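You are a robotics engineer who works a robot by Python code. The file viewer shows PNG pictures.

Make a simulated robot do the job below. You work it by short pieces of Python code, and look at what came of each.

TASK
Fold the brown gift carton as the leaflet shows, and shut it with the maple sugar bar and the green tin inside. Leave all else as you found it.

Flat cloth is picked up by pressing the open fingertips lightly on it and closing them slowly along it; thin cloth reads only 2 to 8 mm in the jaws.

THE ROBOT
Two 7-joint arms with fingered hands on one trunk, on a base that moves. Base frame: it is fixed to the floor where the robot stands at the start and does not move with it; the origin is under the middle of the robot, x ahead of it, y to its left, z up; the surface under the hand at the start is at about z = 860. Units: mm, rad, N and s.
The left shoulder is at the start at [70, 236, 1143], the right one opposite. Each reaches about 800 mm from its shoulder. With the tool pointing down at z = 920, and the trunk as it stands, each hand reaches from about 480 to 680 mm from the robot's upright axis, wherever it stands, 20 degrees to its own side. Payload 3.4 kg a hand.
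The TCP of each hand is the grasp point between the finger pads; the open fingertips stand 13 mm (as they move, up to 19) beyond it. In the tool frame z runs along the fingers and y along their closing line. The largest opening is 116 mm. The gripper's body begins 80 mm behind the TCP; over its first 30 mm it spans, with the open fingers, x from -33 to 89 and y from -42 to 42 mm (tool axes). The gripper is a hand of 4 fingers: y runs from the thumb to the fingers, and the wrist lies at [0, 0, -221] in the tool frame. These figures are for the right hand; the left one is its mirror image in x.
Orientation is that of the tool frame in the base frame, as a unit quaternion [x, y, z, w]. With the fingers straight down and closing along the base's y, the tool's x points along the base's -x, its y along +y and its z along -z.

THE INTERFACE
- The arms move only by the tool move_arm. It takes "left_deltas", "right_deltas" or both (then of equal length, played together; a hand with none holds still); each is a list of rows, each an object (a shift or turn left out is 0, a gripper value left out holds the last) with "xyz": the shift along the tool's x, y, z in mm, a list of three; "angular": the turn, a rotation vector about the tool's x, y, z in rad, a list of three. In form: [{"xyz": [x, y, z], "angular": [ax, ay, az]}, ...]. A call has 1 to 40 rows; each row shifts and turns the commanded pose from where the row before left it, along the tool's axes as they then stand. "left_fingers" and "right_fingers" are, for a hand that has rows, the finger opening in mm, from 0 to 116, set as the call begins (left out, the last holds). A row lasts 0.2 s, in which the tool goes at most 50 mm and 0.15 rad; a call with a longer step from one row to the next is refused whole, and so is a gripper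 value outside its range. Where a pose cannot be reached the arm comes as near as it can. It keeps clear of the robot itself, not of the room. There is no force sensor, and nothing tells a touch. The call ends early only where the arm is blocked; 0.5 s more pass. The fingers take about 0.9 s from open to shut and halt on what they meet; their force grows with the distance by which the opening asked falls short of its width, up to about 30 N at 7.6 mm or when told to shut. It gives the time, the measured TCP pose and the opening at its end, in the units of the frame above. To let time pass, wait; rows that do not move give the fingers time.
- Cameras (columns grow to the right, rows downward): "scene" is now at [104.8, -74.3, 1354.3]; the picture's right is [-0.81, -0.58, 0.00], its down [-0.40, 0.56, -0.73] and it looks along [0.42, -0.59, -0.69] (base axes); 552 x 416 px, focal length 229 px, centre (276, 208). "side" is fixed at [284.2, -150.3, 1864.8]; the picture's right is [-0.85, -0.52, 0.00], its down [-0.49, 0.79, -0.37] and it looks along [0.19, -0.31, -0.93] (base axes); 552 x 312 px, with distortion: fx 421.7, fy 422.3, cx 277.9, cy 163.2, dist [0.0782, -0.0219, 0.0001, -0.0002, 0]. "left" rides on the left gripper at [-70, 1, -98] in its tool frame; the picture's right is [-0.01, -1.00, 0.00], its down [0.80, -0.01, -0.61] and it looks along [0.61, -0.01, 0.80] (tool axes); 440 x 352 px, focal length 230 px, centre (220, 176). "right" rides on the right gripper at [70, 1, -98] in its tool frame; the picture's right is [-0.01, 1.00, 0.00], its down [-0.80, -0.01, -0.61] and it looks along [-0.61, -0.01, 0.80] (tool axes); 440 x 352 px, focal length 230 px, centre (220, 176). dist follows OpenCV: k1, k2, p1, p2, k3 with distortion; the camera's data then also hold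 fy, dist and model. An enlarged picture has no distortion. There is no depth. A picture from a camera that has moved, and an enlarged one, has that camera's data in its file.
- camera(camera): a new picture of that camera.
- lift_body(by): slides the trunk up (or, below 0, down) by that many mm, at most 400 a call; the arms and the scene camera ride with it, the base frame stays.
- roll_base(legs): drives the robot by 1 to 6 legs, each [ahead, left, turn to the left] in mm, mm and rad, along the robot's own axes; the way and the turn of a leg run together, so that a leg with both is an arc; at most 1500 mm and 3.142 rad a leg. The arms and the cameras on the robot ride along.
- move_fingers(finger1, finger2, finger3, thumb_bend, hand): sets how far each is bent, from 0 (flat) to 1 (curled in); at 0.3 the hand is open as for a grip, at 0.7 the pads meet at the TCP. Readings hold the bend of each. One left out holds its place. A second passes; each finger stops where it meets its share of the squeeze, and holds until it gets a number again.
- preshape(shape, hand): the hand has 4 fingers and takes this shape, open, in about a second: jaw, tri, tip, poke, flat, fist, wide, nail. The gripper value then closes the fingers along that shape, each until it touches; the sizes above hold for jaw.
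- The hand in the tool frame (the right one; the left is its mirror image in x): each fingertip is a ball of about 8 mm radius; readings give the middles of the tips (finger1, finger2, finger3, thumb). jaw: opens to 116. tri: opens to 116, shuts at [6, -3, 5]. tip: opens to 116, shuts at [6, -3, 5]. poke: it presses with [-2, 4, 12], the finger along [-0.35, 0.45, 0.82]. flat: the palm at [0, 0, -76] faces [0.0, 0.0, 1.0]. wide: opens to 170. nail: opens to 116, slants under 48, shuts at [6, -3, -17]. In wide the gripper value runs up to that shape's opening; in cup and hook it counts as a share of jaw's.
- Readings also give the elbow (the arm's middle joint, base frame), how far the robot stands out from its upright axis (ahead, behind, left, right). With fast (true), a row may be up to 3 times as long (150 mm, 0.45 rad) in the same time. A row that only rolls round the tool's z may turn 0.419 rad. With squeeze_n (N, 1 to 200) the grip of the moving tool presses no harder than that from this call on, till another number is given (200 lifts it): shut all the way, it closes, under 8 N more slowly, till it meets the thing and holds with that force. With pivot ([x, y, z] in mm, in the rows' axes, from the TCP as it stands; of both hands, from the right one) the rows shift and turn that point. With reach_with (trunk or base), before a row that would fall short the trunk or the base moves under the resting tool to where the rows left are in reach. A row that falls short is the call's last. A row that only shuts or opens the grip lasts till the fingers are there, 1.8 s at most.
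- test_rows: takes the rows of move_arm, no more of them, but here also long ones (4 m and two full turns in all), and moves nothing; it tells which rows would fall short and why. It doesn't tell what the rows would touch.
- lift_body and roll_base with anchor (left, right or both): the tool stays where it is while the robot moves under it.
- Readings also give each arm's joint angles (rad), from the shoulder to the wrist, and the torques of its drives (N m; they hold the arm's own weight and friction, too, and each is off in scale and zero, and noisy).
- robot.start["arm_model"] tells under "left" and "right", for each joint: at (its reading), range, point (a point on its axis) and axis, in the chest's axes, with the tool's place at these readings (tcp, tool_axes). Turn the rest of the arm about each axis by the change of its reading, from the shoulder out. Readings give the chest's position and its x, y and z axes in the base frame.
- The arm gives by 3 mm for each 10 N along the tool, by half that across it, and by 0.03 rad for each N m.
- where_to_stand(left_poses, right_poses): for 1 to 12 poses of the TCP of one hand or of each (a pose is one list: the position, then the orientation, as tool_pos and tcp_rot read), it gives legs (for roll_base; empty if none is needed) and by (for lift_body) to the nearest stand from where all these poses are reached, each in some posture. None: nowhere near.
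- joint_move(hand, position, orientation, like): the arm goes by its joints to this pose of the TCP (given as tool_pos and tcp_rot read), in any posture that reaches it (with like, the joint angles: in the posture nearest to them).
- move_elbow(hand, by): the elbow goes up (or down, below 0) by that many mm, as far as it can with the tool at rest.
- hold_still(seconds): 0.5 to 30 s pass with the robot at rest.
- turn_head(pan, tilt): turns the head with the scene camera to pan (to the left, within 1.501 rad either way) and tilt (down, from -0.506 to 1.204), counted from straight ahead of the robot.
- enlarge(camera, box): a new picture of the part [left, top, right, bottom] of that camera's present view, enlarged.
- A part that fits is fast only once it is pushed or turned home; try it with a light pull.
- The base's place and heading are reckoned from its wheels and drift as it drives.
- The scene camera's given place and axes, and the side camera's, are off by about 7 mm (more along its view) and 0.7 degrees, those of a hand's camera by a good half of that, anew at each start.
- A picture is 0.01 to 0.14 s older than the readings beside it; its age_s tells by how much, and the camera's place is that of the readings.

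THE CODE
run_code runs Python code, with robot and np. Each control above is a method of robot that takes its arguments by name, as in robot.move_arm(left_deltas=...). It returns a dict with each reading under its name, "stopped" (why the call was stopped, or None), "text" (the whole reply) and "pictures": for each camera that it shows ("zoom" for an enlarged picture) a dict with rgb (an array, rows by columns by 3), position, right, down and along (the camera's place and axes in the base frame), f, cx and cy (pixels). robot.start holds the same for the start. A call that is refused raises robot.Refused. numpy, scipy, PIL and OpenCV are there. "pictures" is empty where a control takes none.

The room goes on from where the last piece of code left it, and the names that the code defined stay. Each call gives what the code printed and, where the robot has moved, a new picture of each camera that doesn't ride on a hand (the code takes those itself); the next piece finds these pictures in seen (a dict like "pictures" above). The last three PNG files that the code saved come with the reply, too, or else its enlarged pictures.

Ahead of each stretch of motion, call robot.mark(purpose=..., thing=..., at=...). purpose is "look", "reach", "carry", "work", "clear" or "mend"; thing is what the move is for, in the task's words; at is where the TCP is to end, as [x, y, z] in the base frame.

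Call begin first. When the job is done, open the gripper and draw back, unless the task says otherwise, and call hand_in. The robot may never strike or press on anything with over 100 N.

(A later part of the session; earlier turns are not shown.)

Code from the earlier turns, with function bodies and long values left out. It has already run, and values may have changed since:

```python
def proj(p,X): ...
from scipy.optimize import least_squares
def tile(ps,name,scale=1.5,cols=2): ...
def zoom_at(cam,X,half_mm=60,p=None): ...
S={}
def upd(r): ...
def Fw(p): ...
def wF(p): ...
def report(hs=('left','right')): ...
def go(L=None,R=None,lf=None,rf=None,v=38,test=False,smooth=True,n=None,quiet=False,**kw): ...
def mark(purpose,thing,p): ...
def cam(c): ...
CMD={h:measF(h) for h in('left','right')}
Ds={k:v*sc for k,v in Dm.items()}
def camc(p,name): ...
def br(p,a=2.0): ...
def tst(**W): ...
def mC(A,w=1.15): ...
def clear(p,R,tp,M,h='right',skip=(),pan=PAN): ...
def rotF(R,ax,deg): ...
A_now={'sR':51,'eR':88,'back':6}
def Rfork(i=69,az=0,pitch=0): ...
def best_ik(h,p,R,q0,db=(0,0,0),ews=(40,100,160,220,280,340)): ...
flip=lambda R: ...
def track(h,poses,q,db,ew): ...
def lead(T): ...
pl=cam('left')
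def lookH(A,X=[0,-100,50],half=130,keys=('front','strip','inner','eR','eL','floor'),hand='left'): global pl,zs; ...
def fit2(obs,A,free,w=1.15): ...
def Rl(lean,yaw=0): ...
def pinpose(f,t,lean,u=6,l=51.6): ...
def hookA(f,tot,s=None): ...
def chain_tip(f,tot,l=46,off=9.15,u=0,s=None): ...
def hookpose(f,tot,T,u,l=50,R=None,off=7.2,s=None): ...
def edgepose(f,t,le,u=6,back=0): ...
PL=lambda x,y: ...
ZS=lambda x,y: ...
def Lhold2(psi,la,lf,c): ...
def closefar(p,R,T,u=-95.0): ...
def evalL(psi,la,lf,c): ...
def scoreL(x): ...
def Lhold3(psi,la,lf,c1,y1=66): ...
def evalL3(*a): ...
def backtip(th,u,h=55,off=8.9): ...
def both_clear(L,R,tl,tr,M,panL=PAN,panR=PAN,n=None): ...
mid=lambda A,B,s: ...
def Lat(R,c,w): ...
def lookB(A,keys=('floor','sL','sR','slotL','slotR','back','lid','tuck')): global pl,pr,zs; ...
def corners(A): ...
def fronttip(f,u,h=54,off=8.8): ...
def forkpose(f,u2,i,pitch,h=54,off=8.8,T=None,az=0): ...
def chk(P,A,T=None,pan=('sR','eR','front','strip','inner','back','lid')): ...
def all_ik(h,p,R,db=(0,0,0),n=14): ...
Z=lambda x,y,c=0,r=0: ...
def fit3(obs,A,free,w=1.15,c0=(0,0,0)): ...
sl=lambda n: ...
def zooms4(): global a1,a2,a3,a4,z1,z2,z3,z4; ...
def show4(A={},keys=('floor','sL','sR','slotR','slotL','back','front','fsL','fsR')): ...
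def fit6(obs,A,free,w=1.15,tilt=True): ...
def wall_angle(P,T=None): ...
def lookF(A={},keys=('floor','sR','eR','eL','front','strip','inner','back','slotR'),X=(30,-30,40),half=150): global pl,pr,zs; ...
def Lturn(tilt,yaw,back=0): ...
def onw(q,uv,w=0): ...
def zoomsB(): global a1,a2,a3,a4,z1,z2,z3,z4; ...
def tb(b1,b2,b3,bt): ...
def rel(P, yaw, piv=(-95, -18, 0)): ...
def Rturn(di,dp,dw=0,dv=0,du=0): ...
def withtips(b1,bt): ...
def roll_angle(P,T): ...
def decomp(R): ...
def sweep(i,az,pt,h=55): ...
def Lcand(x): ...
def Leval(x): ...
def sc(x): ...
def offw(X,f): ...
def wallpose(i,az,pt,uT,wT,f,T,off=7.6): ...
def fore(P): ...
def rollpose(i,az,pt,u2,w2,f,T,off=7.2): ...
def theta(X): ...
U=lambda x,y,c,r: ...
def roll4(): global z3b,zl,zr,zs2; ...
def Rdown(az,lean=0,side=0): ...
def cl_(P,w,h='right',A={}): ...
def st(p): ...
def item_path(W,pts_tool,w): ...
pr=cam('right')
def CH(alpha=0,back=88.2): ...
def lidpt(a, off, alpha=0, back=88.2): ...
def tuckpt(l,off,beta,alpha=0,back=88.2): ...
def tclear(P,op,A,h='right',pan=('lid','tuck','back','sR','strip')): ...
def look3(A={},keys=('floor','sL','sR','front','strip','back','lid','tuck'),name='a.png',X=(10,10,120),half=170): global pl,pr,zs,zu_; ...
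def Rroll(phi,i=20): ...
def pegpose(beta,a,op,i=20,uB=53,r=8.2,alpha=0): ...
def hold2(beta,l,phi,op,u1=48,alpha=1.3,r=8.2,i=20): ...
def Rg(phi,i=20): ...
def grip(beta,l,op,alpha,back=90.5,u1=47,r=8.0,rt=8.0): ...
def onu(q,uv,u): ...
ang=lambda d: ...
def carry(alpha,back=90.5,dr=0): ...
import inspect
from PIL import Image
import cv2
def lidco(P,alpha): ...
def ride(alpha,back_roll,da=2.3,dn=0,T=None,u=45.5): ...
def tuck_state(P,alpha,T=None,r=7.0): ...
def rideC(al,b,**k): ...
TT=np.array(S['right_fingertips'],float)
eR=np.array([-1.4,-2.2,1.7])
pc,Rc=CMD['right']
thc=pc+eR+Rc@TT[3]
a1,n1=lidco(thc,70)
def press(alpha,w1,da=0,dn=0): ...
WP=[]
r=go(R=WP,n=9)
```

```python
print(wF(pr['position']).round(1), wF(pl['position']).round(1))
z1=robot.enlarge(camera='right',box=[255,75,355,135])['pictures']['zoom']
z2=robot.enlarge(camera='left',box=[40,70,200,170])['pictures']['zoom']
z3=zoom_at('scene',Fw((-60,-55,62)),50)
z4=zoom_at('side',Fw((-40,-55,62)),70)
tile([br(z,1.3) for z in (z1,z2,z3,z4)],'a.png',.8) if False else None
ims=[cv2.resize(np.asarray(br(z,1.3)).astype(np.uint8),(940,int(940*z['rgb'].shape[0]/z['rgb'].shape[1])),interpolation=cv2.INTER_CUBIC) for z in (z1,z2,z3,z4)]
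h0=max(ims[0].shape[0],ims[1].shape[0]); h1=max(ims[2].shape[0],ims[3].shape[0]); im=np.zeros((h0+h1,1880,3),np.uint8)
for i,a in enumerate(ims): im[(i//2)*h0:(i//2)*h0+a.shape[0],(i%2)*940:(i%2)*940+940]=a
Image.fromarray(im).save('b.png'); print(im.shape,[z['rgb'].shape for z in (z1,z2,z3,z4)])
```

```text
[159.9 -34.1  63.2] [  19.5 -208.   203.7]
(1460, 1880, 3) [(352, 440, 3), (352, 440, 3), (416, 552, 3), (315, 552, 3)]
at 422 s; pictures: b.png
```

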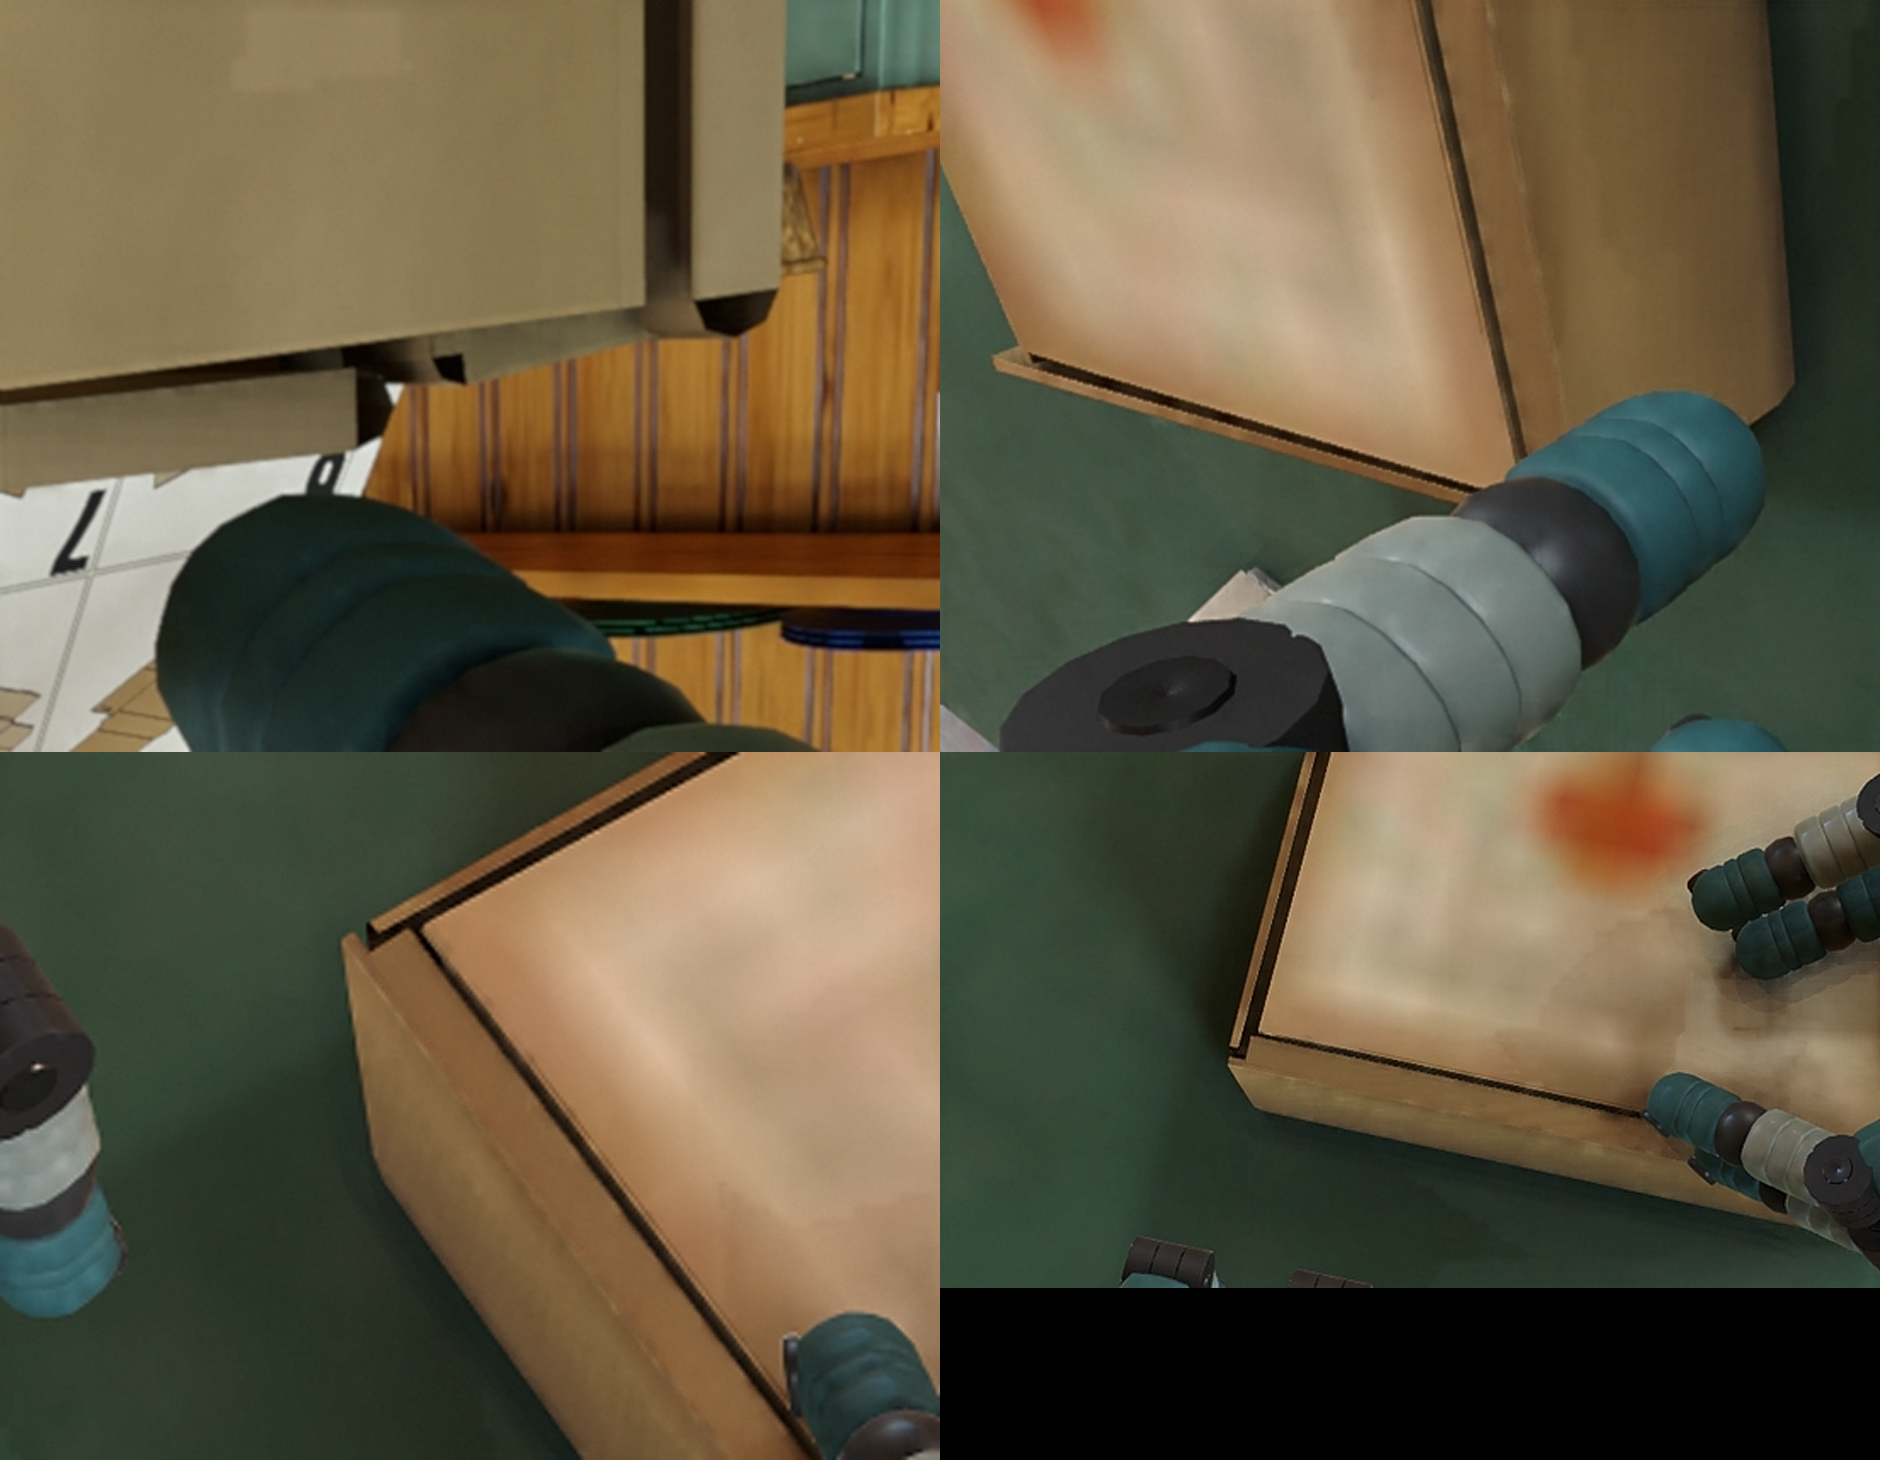

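```python
def prof(name='b.png'):
    pr=cam('right'); c=proj(pr,Fw((84,-58,67))); c=np.array(c).ravel()
    z1=robot.enlarge(camera='right',box=[int(c[0]-55),int(max(0,c[1]-30)),int(c[0]+45),int(max(0,c[1]-30)+60)])['pictures']['zoom']
    z2=robot.enlarge(camera='left',box=[40,70,200,170])['pictures']['zoom']
    z3=zoom_at('scene',Fw((0,0,50)),130); z4=zoom_at('side',Fw((0,0,50)),110)
    ims=[cv2.resize(np.asarray(br(z,1.3)).astype(np.uint8),(940,int(940*z['rgb'].shape[0]/z['rgb'].shape[1])),interpolation=cv2.INTER_CUBIC) for z in (z1,z2,z3,z4)]
    h0=max(ims[0].shape[0],ims[1].shape[0]); h1=max(ims[2].shape[0],ims[3].shape[0]); im=np.zeros((h0+h1,1880,3),np.uint8)
    for i,a in enumerate(ims): im[(i//2)*h0:(i//2)*h0+a.shape[0],(i%2)*940:(i%2)*940+940]=a
    Image.fromarray(im).save(name); return z1,z2,z3,z4
print(np.array(proj(pr,Fw((84,-58,67)))).ravel())
p,R=CMD['right']; Pn=(p+np.array([0,0,-4.6]),R)
mark('work','brown gift carton',Pn[0])
r=go(R=[Pn],n=3)
zz=prof()
```

```text
[297.298 106.748]
t 423.3 3 rows
right pos [ 45.1 -29.1  91.1] err [-0.8 -0.8  0.6] rot [ 0.62  0.01 -0.27] w 39.3 bend [0.51, 0.5, 0.63, 0.63] elbow [490. 135. 277.]
   tips [[46.5, -66.7, 74.5], [34.3, -63.7, 111.0], [33.7, -9.6, 105.1], [46.8, -12.5, 70.8]]
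   q [0.476, 0.855, -1.431, 2.016, -0.782, -0.565, 0.131] tau [4.64, 1.99, 2.76, 3.42, -0.24, 0.22, 0.0]
at 423 s; pictures: scene, side, b.png
```

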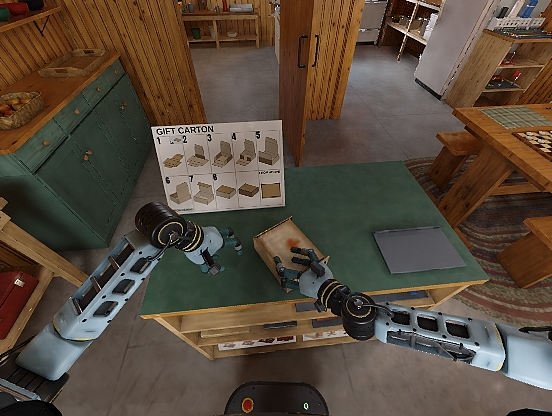

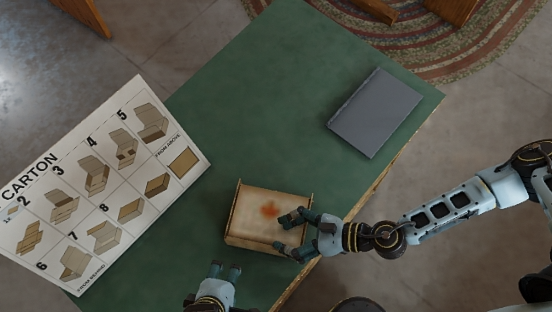

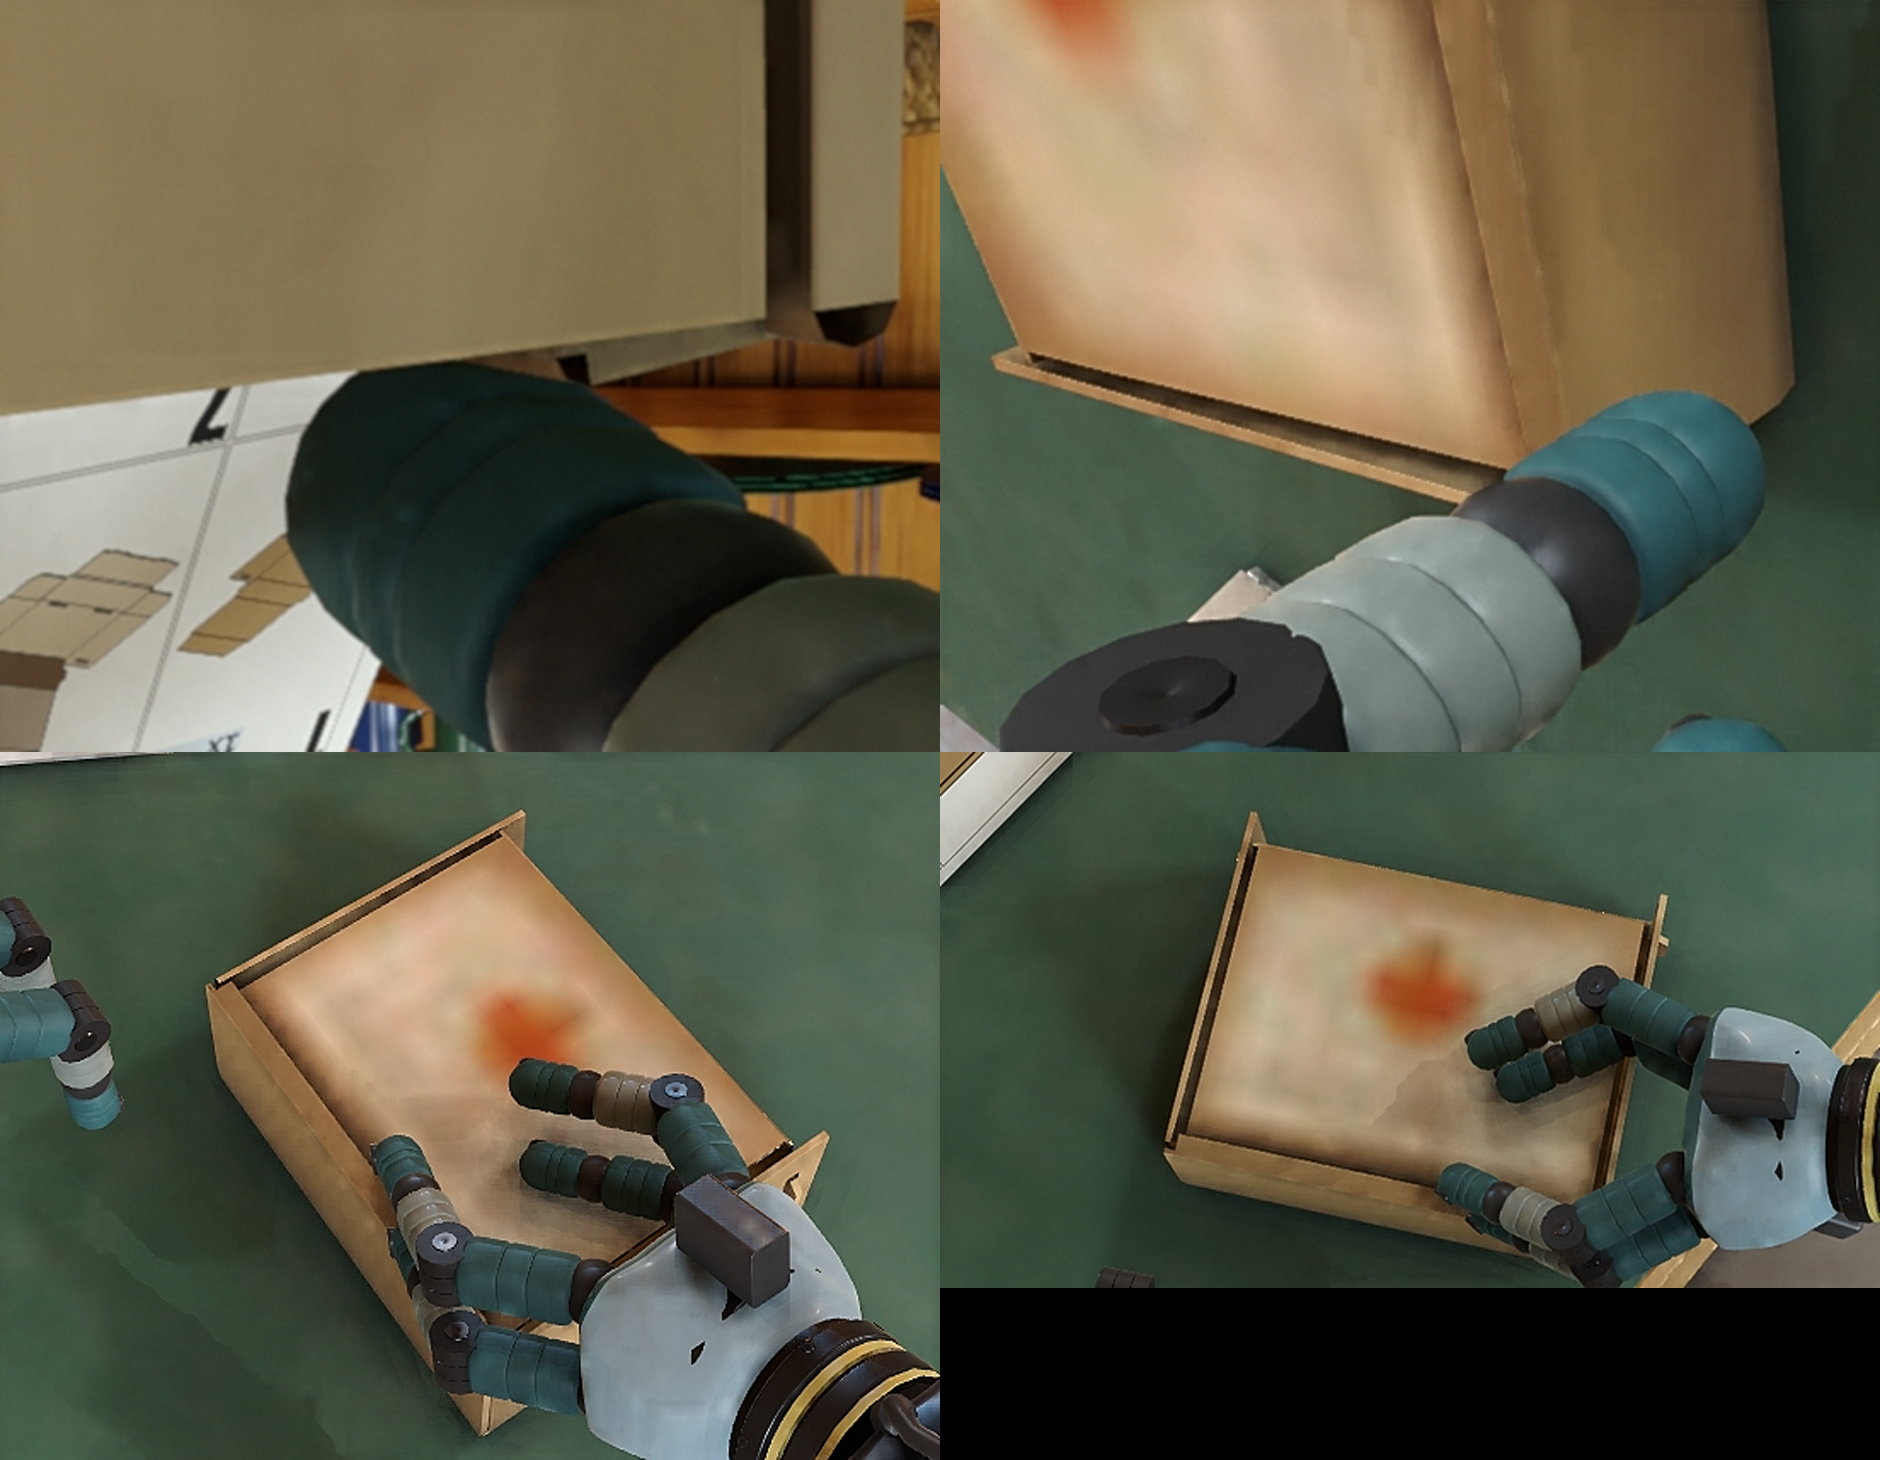

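```python
p,R=CMD['right']; Pn=(p+np.array([0,0,14.]),R)
mark('clear','brown gift carton',Pn[0])
r=go(R=[Pn],n=5)
zz=prof()
```

```text
t 424.7 5 rows
right pos [ 44.9 -30.5 106. ] err [-1.  -2.1  1.5] rot [ 0.53  0.03 -0.21] w 38.9 bend [0.51, 0.5, 0.63, 0.63] elbow [492. 140. 286.]
   tips [[46.4, -68.1, 89.4], [34.1, -65.0, 125.9], [33.5, -11.0, 120.0], [46.6, -13.9, 85.7]]
   q [0.503, 0.878, -1.436, 2.066, -0.721, -0.585, 0.087] tau [6.06, 2.57, 3.95, 4.42, -0.41, 0.01, -0.05]
at 425 s; pictures: scene, side, b.png
```

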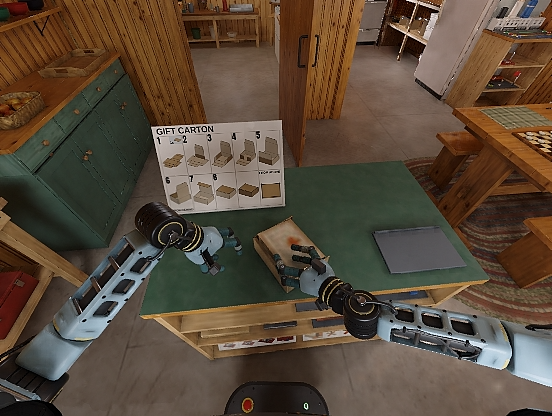

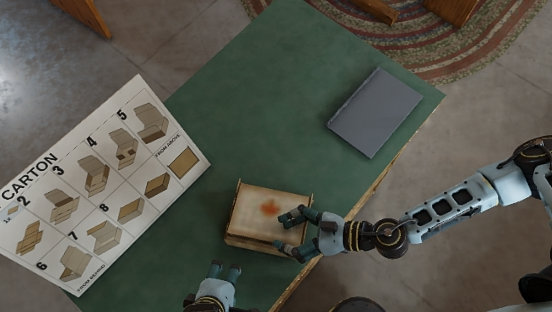

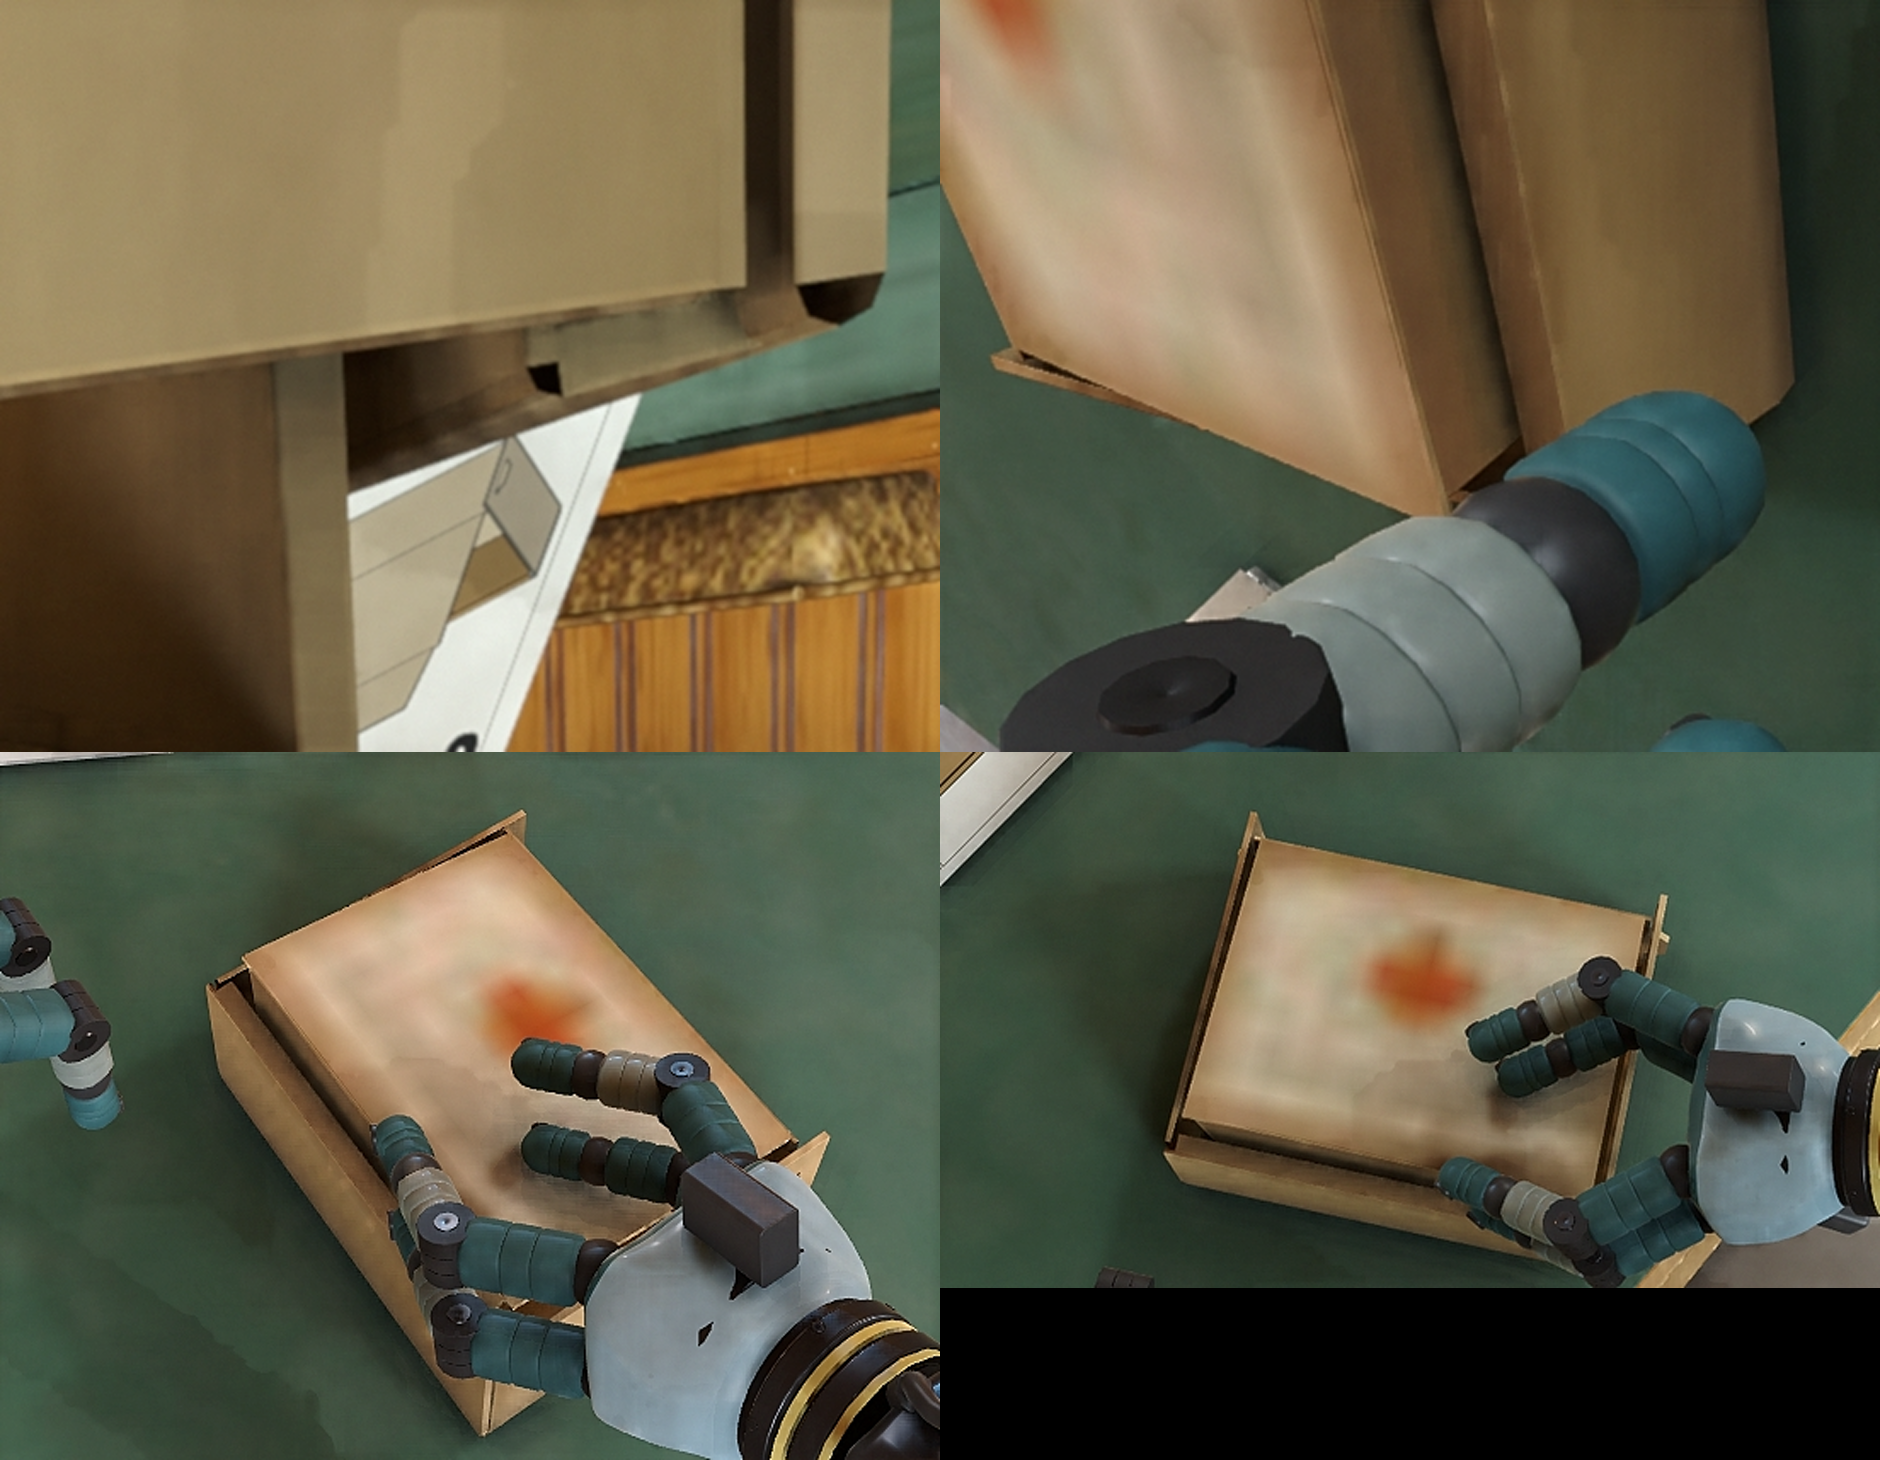

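```python
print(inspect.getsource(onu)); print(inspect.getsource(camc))
z1=robot.enlarge(camera='right',box=[230,100,360,204])['pictures']['zoom']
pr=cam('right')
a=cv2.resize(np.asarray(br(z1,1.4)).astype(np.uint8),None,fx=3,fy=3,interpolation=cv2.INTER_CUBIC)
b=cv2.resize(np.asarray(br(pr,1.4)).astype(np.uint8),None,fx=2.5,fy=2.5,interpolation=cv2.INTER_CUBIC)
im=np.zeros((a.shape[0]+b.shape[0],a.shape[1],3),np.uint8); im[:a.shape[0]]=a; im[a.shape[0]:,:b.shape[1]]=b
Image.fromarray(im).save('b.png'); print(im.shape)
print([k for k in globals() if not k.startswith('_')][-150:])
```

```text
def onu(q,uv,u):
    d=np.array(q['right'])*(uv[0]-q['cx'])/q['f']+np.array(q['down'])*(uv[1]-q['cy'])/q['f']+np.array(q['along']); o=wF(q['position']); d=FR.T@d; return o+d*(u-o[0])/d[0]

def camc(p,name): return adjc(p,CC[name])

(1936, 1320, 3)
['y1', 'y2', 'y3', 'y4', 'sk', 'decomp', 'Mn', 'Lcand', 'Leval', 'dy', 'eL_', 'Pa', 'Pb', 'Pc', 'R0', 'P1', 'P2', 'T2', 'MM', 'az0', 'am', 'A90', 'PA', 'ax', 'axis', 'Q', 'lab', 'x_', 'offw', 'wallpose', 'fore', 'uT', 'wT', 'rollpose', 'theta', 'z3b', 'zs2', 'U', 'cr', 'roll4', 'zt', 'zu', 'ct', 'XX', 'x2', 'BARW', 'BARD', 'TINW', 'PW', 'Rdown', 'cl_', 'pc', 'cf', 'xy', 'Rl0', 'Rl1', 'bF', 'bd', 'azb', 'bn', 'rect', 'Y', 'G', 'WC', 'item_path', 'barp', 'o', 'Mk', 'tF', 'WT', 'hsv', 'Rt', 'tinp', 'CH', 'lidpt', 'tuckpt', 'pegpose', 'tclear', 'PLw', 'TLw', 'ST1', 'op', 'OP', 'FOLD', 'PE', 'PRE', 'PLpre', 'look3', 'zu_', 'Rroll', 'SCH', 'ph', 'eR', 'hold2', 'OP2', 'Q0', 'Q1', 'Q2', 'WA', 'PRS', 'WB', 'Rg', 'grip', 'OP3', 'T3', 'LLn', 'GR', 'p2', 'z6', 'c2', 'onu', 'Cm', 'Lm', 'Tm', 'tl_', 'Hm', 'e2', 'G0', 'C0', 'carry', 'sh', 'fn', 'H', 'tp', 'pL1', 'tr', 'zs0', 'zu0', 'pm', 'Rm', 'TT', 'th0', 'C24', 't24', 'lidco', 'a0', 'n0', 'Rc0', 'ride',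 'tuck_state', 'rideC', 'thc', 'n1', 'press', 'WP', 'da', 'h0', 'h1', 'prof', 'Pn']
at 425 s; pictures: b.png
```

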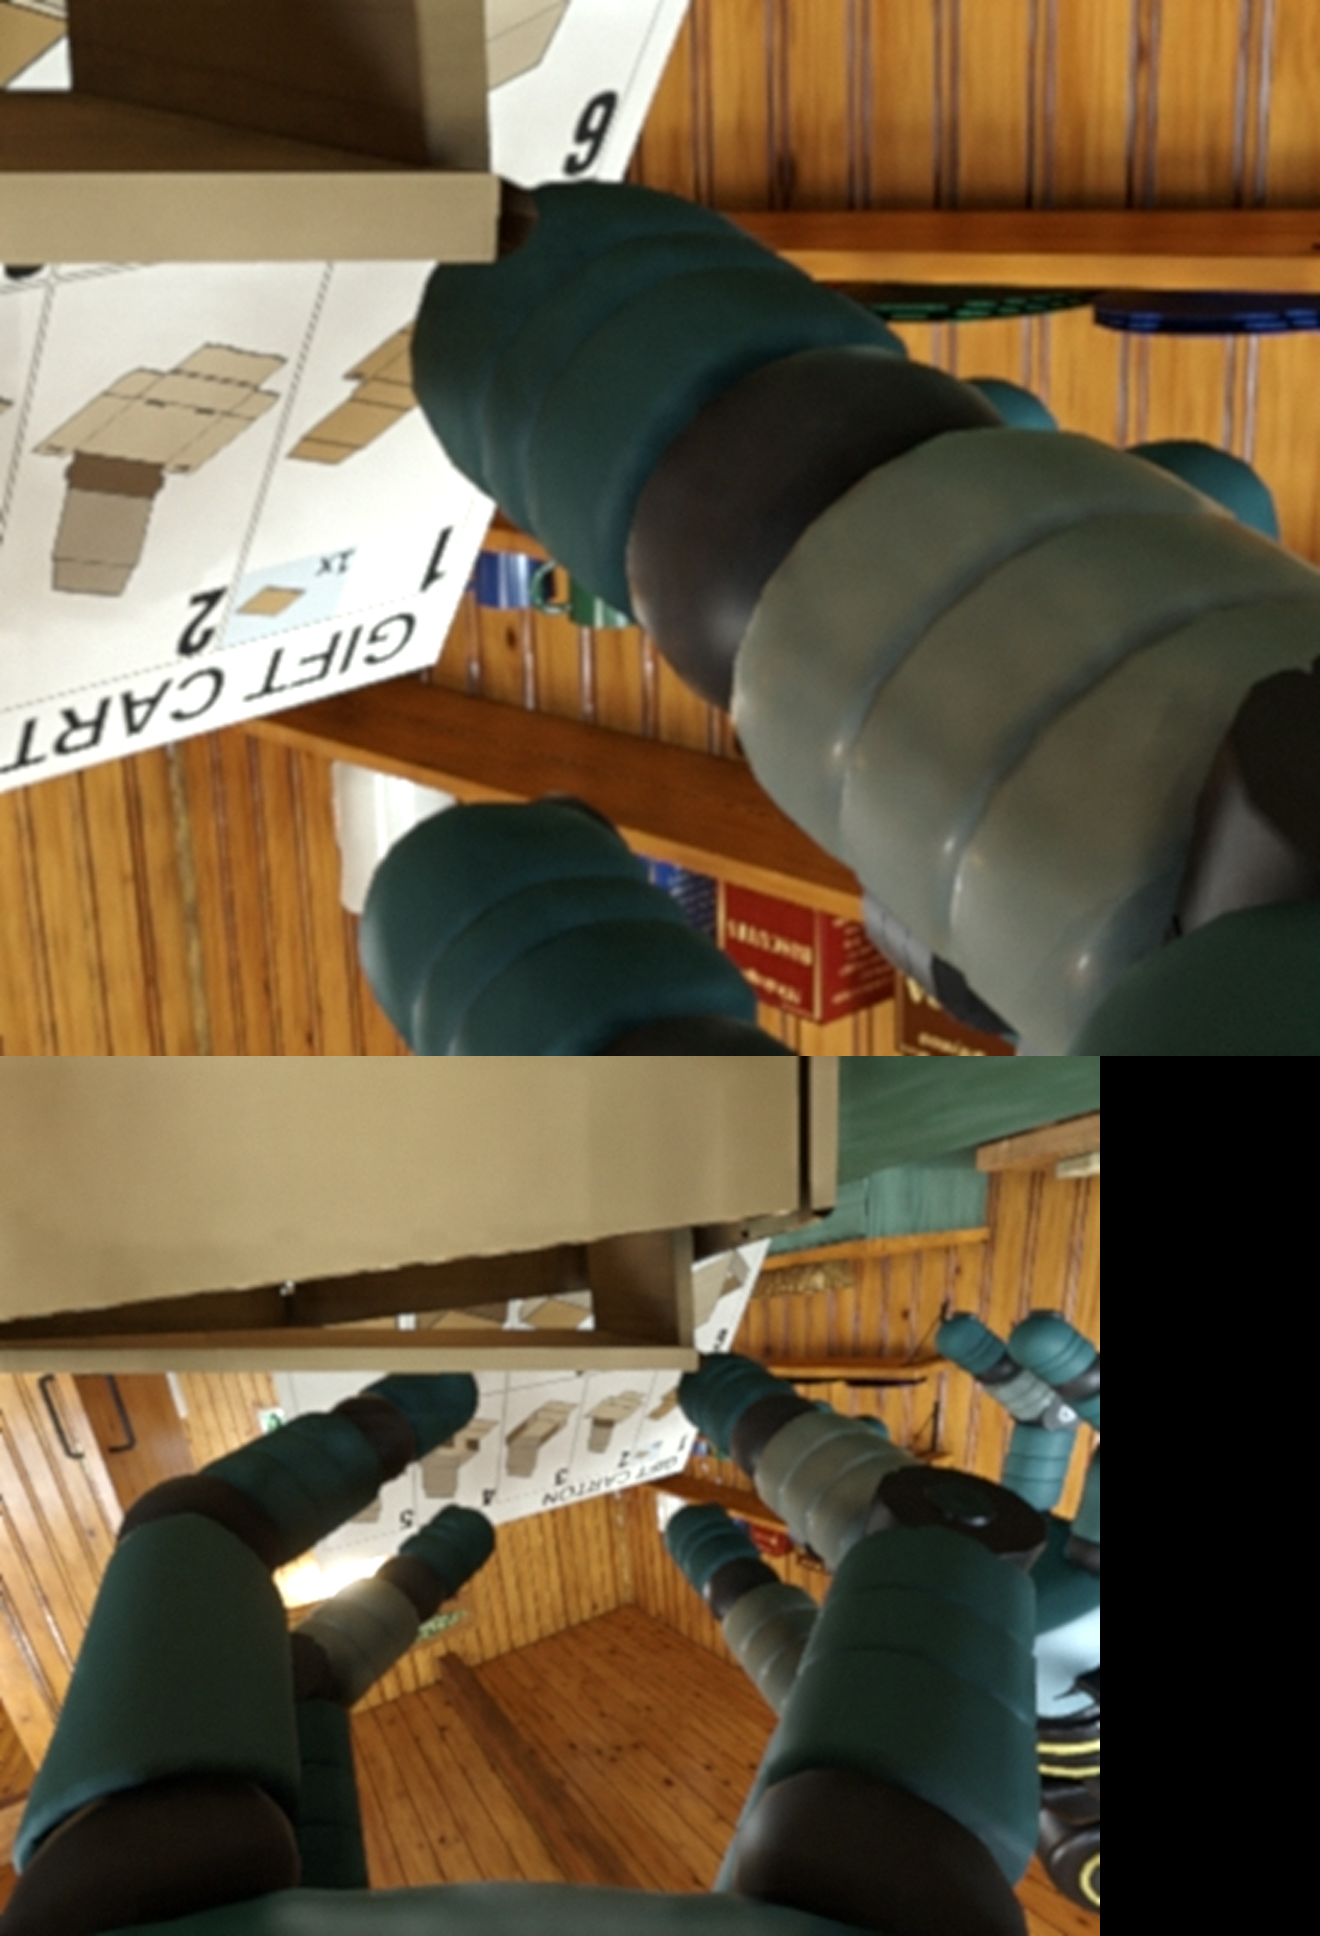

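```python
print(Ds); M=mC({**A_now,'back':90,'lid':90,'tuck':90}); 
for k in ('tuck','lid','inner','strip','floor'): print(k,np.round(M[k],1).tolist())
q=camc(z1,'right'); q0=camc(zz[0],'right')
Zp=lambda x,y:((x+.5)/3-.5,(y+.5)/3-.5)
Z0=lambda x,y:((x+.5)*440/940-.5,(y+.5)*440/940-.5)
for nm,pt,u in [('lid top',(0,263),82.6),('lid top',(495,261),82.6),('lid bot',(0,171),82.6),('lid bot',(498,175),82.6),('tuck out',(490,172),82.6),('tuck in far',(72,90),-82.6)]:
    print(nm,onu(q,Zp(*pt),u).round(1))
for nm,pt,u in [('wall top',(0,385),88.5),('wall top',(745,287),88.5),('front top out',(886,272),86.3),('front top in',(795,284),86.3),('front out',(890,0),86.3),('inner top face',(528,365),82.6),('inner top',(560,365),82.6),('strip top',(563,397),82.6),('strip top',(745,340),82.6)]:
    print(nm,onu(q0,Z0(*pt),u).round(1))
for u in (82,80,78,76,74): print(u,'tuck out',onu(q0,Z0(345,352),u).round(1),onu(q0,Z0(357,750),u).round(1),'far',onu(q,Zp(68,0),-u).round(1))
```

```text
{'W': np.float64(86.2865601872747), 'L': np.float64(66.81807996305278), 'Hb': np.float64(63.97800741418996), 'Wb': np.float64(84.93928646461535), 'Ll': np.float64(123.99498738255741), 'Wl': np.float64(82.60780792745781), 'Lt': np.float64(54.21810984021058), 'Wt0': np.float64(77.31000923725469), 'Wt1': np.float64(66.13999501141926), 'Hs': np.float64(64.52070649505838), 'Vs0': np.float64(-63.663775604514214), 'Vs1': np.float64(80.76740616397197), 'Le': np.float64(60.13402420235911), 'He0': np.float64(4.291671717115526), 'He1': np.float64(62.95941883146189), 'Hf': 64.6, 'Wf': np.float64(88.71806635284956), 'Ls': 7.2, 'Li': 61.9, 'Wi0': np.float64(84.4306679827913), 'Wi1': np.float64(81.64513723135407)}
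tuck [[-77.3, -57.2, 65.1], [-66.1, -57.2, 10.9], [66.1, -57.2, 10.9], [77.3, -57.2, 65.1]]
lid [[-82.6, 66.8, 65.1], [-82.6, -57.2, 65.1], [82.6, -57.2, 65.1], [82.6, 66.8, 65.1]]
inner [[-84.4, -60.9, 67.4], [-81.6, -60.9, 5.5], [-64.0, -60.9, 5.5], [-63.0, -60.9, 2.5], [-31.0, -60.9, 2.5], [-30.0, -60.9, 5.5], [30.0, -60.9, 5.5], [31.0, -60.9, 2.5], [63.0, -60.9, 2.5], [64.0, -60.9, 5.5], [81.6, -60.9, 5.5], [84.4, -60.9, 67.4]]
strip [[-84.4, -67.9, 65.7], [-84.4, -60.9, 67.4], [84.4, -60.9, 67.4], [84.4, -67.9, 65.7]]
floor [[-86.3, -66.8, 1.2], [86.3, -66.8, 1.2], [86.3, 66.8, 1.2], [-86.3, 66.8, 1.2]]
lid top [ 82.6 -38.8  80.5]
lid top [ 82.6 -54.7  82.5]
lid bot [ 82.6 -39.2  77.6]
lid bot [ 82.6 -55.   79.8]
tuck out [ 82.6 -54.7  79.7]
tuck in far [-82.6 -52.2  79.5]
wall top [ 88.5 -43.3  65.4]
wall top [ 88.5 -65.6  65.6]
front top out [ 86.3 -70.8  65.5]
front top in [ 86.3 -68.   65.4]
front out [ 86.3 -70.8  58.1]
inner top face [ 82.6 -61.   66.3]
inner top [ 82.6 -62.   66.5]
strip top [ 82.6 -62.1  67.5]
strip top [ 82.6 -68.   66.5]
82 tuck out [ 82.  -55.2  65.1] [ 82.  -54.9  77.8] far [-82.  -52.7  70.9]
80 tuck out [ 80.  -55.7  64.9] [ 80.  -55.4  77.9] far [-80.  -52.5  71. ]
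78 tuck out [ 78.  -56.1  64.7] [ 78.  -55.8  78. ] far [-78.  -52.4  71. ]
76 tuck out [ 76.  -56.6  64.5] [ 76.  -56.3  78.1] far [-76.  -52.3  71. ]
74 tuck out [ 74.  -57.1  64.2] [ 74.  -56.8  78.2] far [-74.  -52.1  71. ]
at 425 s; pictures: none, as the robot has not moved
```

```python
import types
G_=dict(globals())
print([k for k,v in G_.items() if isinstance(v,types.FunctionType)])
for k in ['SCH','ST1','OP','OP2','OP3','A0','A90','Cm','Lm','Tm','Hm','G0','C0','t0','GR','BARW','BARD','TINW','PW','bF','tF','barp','tinp']:
    v=G_.get(k)
    s=repr(v)
    print(k,s[:600].replace('\n',' '))
import linecache
fs=[k for k in linecache.cache.keys() if 'site-packages' not in k and '/lib/' not in k]
print(len(fs),fs[:5],fs[-5:])
```

```text
['save', 'zoom', 'rot_save', 'cam_info', 'proj', 'ray', 'onz', 'ortho', 'orthoF', 'ang', 'least_squares', 'map_coordinates', 'gaussian_filter', 'model', 'CR', 'adj', 'overlay', 'unortho', 'feat', 'unpack', 'res', 'tile', 'cw', 'zoom_at', 'cam', 'st', 'on_toolx', 'upd', 'meas', 'Fw', 'wF', 'axes', 'P7', 'Rside', 'measF', 'dense', 'ease', 'to_rows', 'plan', 'tips', 'report', 'go', 'mark', 'sil', 'match', 'addview', 'fk', 'chest_ax', 'fkF', 'ik', 'jmove', 'adjc', 'BA', 'sc', 'reframe', 'camc', 'crop_at', 'draw_axes', 'rotabout', 'tool_plane', 'ortho_tool', 'fitflat', 'br', 'side_now', 'to_carton', 'Rz', 'dist_box', 'onC', 'Rfwd', 'pose_from', 'c_from', 'rel_of', 'Rpush', 'push_pose', 'sync', 'Lpress', 'fork', 'fk_', 'orthoP', 'profile', 'Rcorner', 'at_tip', 'cmd_probe', 'postures', 'handpts', 'jpath', 'seq', 'tst', 'mid', 'ik_off', 'fk_fast', 'cost', 'differential_evolution', 'mF', 'taus', 'Lflat', 'minh', 'sidepush', 'fitA', 'fit_angles', 'rot_zoom', 'finger_chain', 'hand_spheres', 'poly_dist', 'mC', 'clear', 'jawtips', 'ear_pt', 'Razr',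 'margin', 'brentq', 'ear_pose', 'path_clear', 'look_ear', 'ik2', 'rotF', '_hs0', 'hh', 'lowest', 'tiltM', 'tri', 'Lwall', 'lookL', 'apply_c', 'edgeF', 'RLt', 'jac', 'force', 'tipy', 'bendy', 'tipsb', 'RLhold', 'Lhold', 'hookA', 'sweep', 'Rfork', 'best_ik', 'flip', 'F_', 'chain_tip', 'track', 'lead', 'hookpose', 'lookH', 'fit2', 'Rl', 'pinpose', 'edgepose', 'rel', 'PL', 'ZS', 'Lhold2', 'closefar', 'evalL', 'scoreL', 'Lhold3', 'evalL3', 'backtip', 'both_clear', 'Lat', 'lookB', 'corners', 'fronttip', 'forkpose', 'chk', 'all_ik', 'wall_angle', 'Z', 'fit3', 'sl', 'zooms4', 'show4', 'fit6', 'lookF', 'Lturn', 'onw', 'zoomsB', 'tb', 'Rturn', 'withtips', 'roll_angle', 'decomp', 'Lcand', 'Leval', 'offw', 'wallpose', 'fore', 'rollpose', 'theta', 'U', 'roll4', 'Rdown', 'cl_', 'item_path', 'CH', 'lidpt', 'tuckpt', 'pegpose', 'tclear', 'look3', 'Rroll', 'hold2', 'Rg', 'grip', 'onu', 'carry', 'fn', 'lidco', 'ride', 'tuck_state', 'rideC', 'press', 'prof', 'Zp', 'Z0']
SCH [(0, 11), (20, 11), (45, 12.5), (70, 17), (88, 23), (98, 29)]
ST1 [(0, 12, 24), (20, 12, 24), (45, 14, 24), (45, 12, 14), (70, 16, 14), (90, 22, 14), (102, 30, 14)]
OP 20
OP2 44
OP3 29
A0 {'back': 0, 'lid': 0, 'tuck': 0, 'sL': 0, 'sR': 0, 'eL': 0, 'eR': 0, 'front': 0, 'strip': 0, 'inner': 0}
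A90 {'front': 90, 'strip': 92}
Cm array([ 82.6  ,  12.296, 186.399])
Lm array([ 82.6  ,  45.15 , 110.749])
Tm array([ 66.1  , -13.662, 134.776])
Hm array([61.691, 72.662])
G0 (array([ 45.245,  17.616, 176.323]), array([[ 0.343,  0.001, -0.939],        [-0.143, -0.988, -0.053],        [-0.929,  0.152, -0.339]]))
C0 array([ 12.296, 186.399])
t0 np.float64(113.47498338639348)
GR {0: (array([ 45.2  ,  64.219, 187.56 ]), array([[ 0.342, -0.   , -0.94 ],        [-0.484, -0.857, -0.176],        [-0.805,  0.515, -0.293]])), 10: (array([ 45.2  ,  42.993, 185.349]), array([[ 0.342, -0.   , -0.94 ],        [-0.337, -0.933, -0.123],        [-0.877,  0.359, -0.319]])), 22: (array([ 45.2  ,  18.51 , 177.888]), array([[ 0.342, -0.   , -0.94 ],        [-0.147, -0.988, -0.054],        [-0.928,  0.157, -0.338]])), 35: (array([ 45.2  ,  -5.628, 164.262]), array([[ 0.342, -0.   , -0.94 ],        [ 0.065, -0.998,  0.024],        [-0.937, -0.069, -0.341]])), 50: (array([ 45.2  , -28.831
BARW array([ 340.383, -775.934,  886.648])
BARD array([-0.488, -0.873,  0.   ])
TINW array([ 370.319, -679.015,  889.577])
PW ['sL', 'sR', 'strip', 'inner', 'back', 'lid', 'tuck']
bF array([205.032, 380.985,  27.072])
tF array([144.796, 299.369,  30.   ])
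barp array([[-50., -25.,  -3.],        [-50., -25.,   8.],        [-50., -25.,  18.],        [-50., -15.,  -3.],        [-50., -15.,   8.],        [-50., -15.,  18.],        [-50.,  -5.,  -3.],        [-50.,  -5.,   8.],        [-50.,  -5.,  18.],        [-50.,   5.,  -3.],        [-50.,   5.,   8.],        [-50.,   5.,  18.],        [-50.,  15.,  -3.],        [-50.,  15.,   8.],        [-50.,  15.,  18.],        [-50.,  25.,  -3.],        [-50.,  25.,   8.],        [-50.,  25.,  18.],        [-40., -25.,  -3.],        [-40., -25.,   8.],        [-40., -25.,  18.],        [-40., -15.,  -3.],       
tinp array([[ 28.5  ,   0.   ,  -7.   ],        [ 28.5  ,   0.   ,   5.   ],        [ 28.5  ,   0.   ,  17.   ],        [ 27.444,   7.685,  -7.   ],        [ 27.444,   7.685,   5.   ],        [ 27.444,   7.685,  17.   ],        [ 24.355,  14.801,  -7.   ],        [ 24.355,  14.801,   5.   ],        [ 24.355,  14.801,  17.   ],        [ 19.461,  20.821,  -7.   ],        [ 19.461,  20.821,   5.   ],        [ 19.461,  20.821,  17.   ],        [ 13.126,  25.297,  -7.   ],        [ 13.126,  25.297,   5.   ],        [ 13.126,  25.297,  17.   ],        [  5.818,  27.9  ,  -7.   ],        [  5.818,  27.9  
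323 ['code0', 'code1', 'code2', 'code3', 'code4'] ['code318', 'code319', 'code320', 'code321', 'code322']
at 425 s; pictures: none, as the robot has not moved
```

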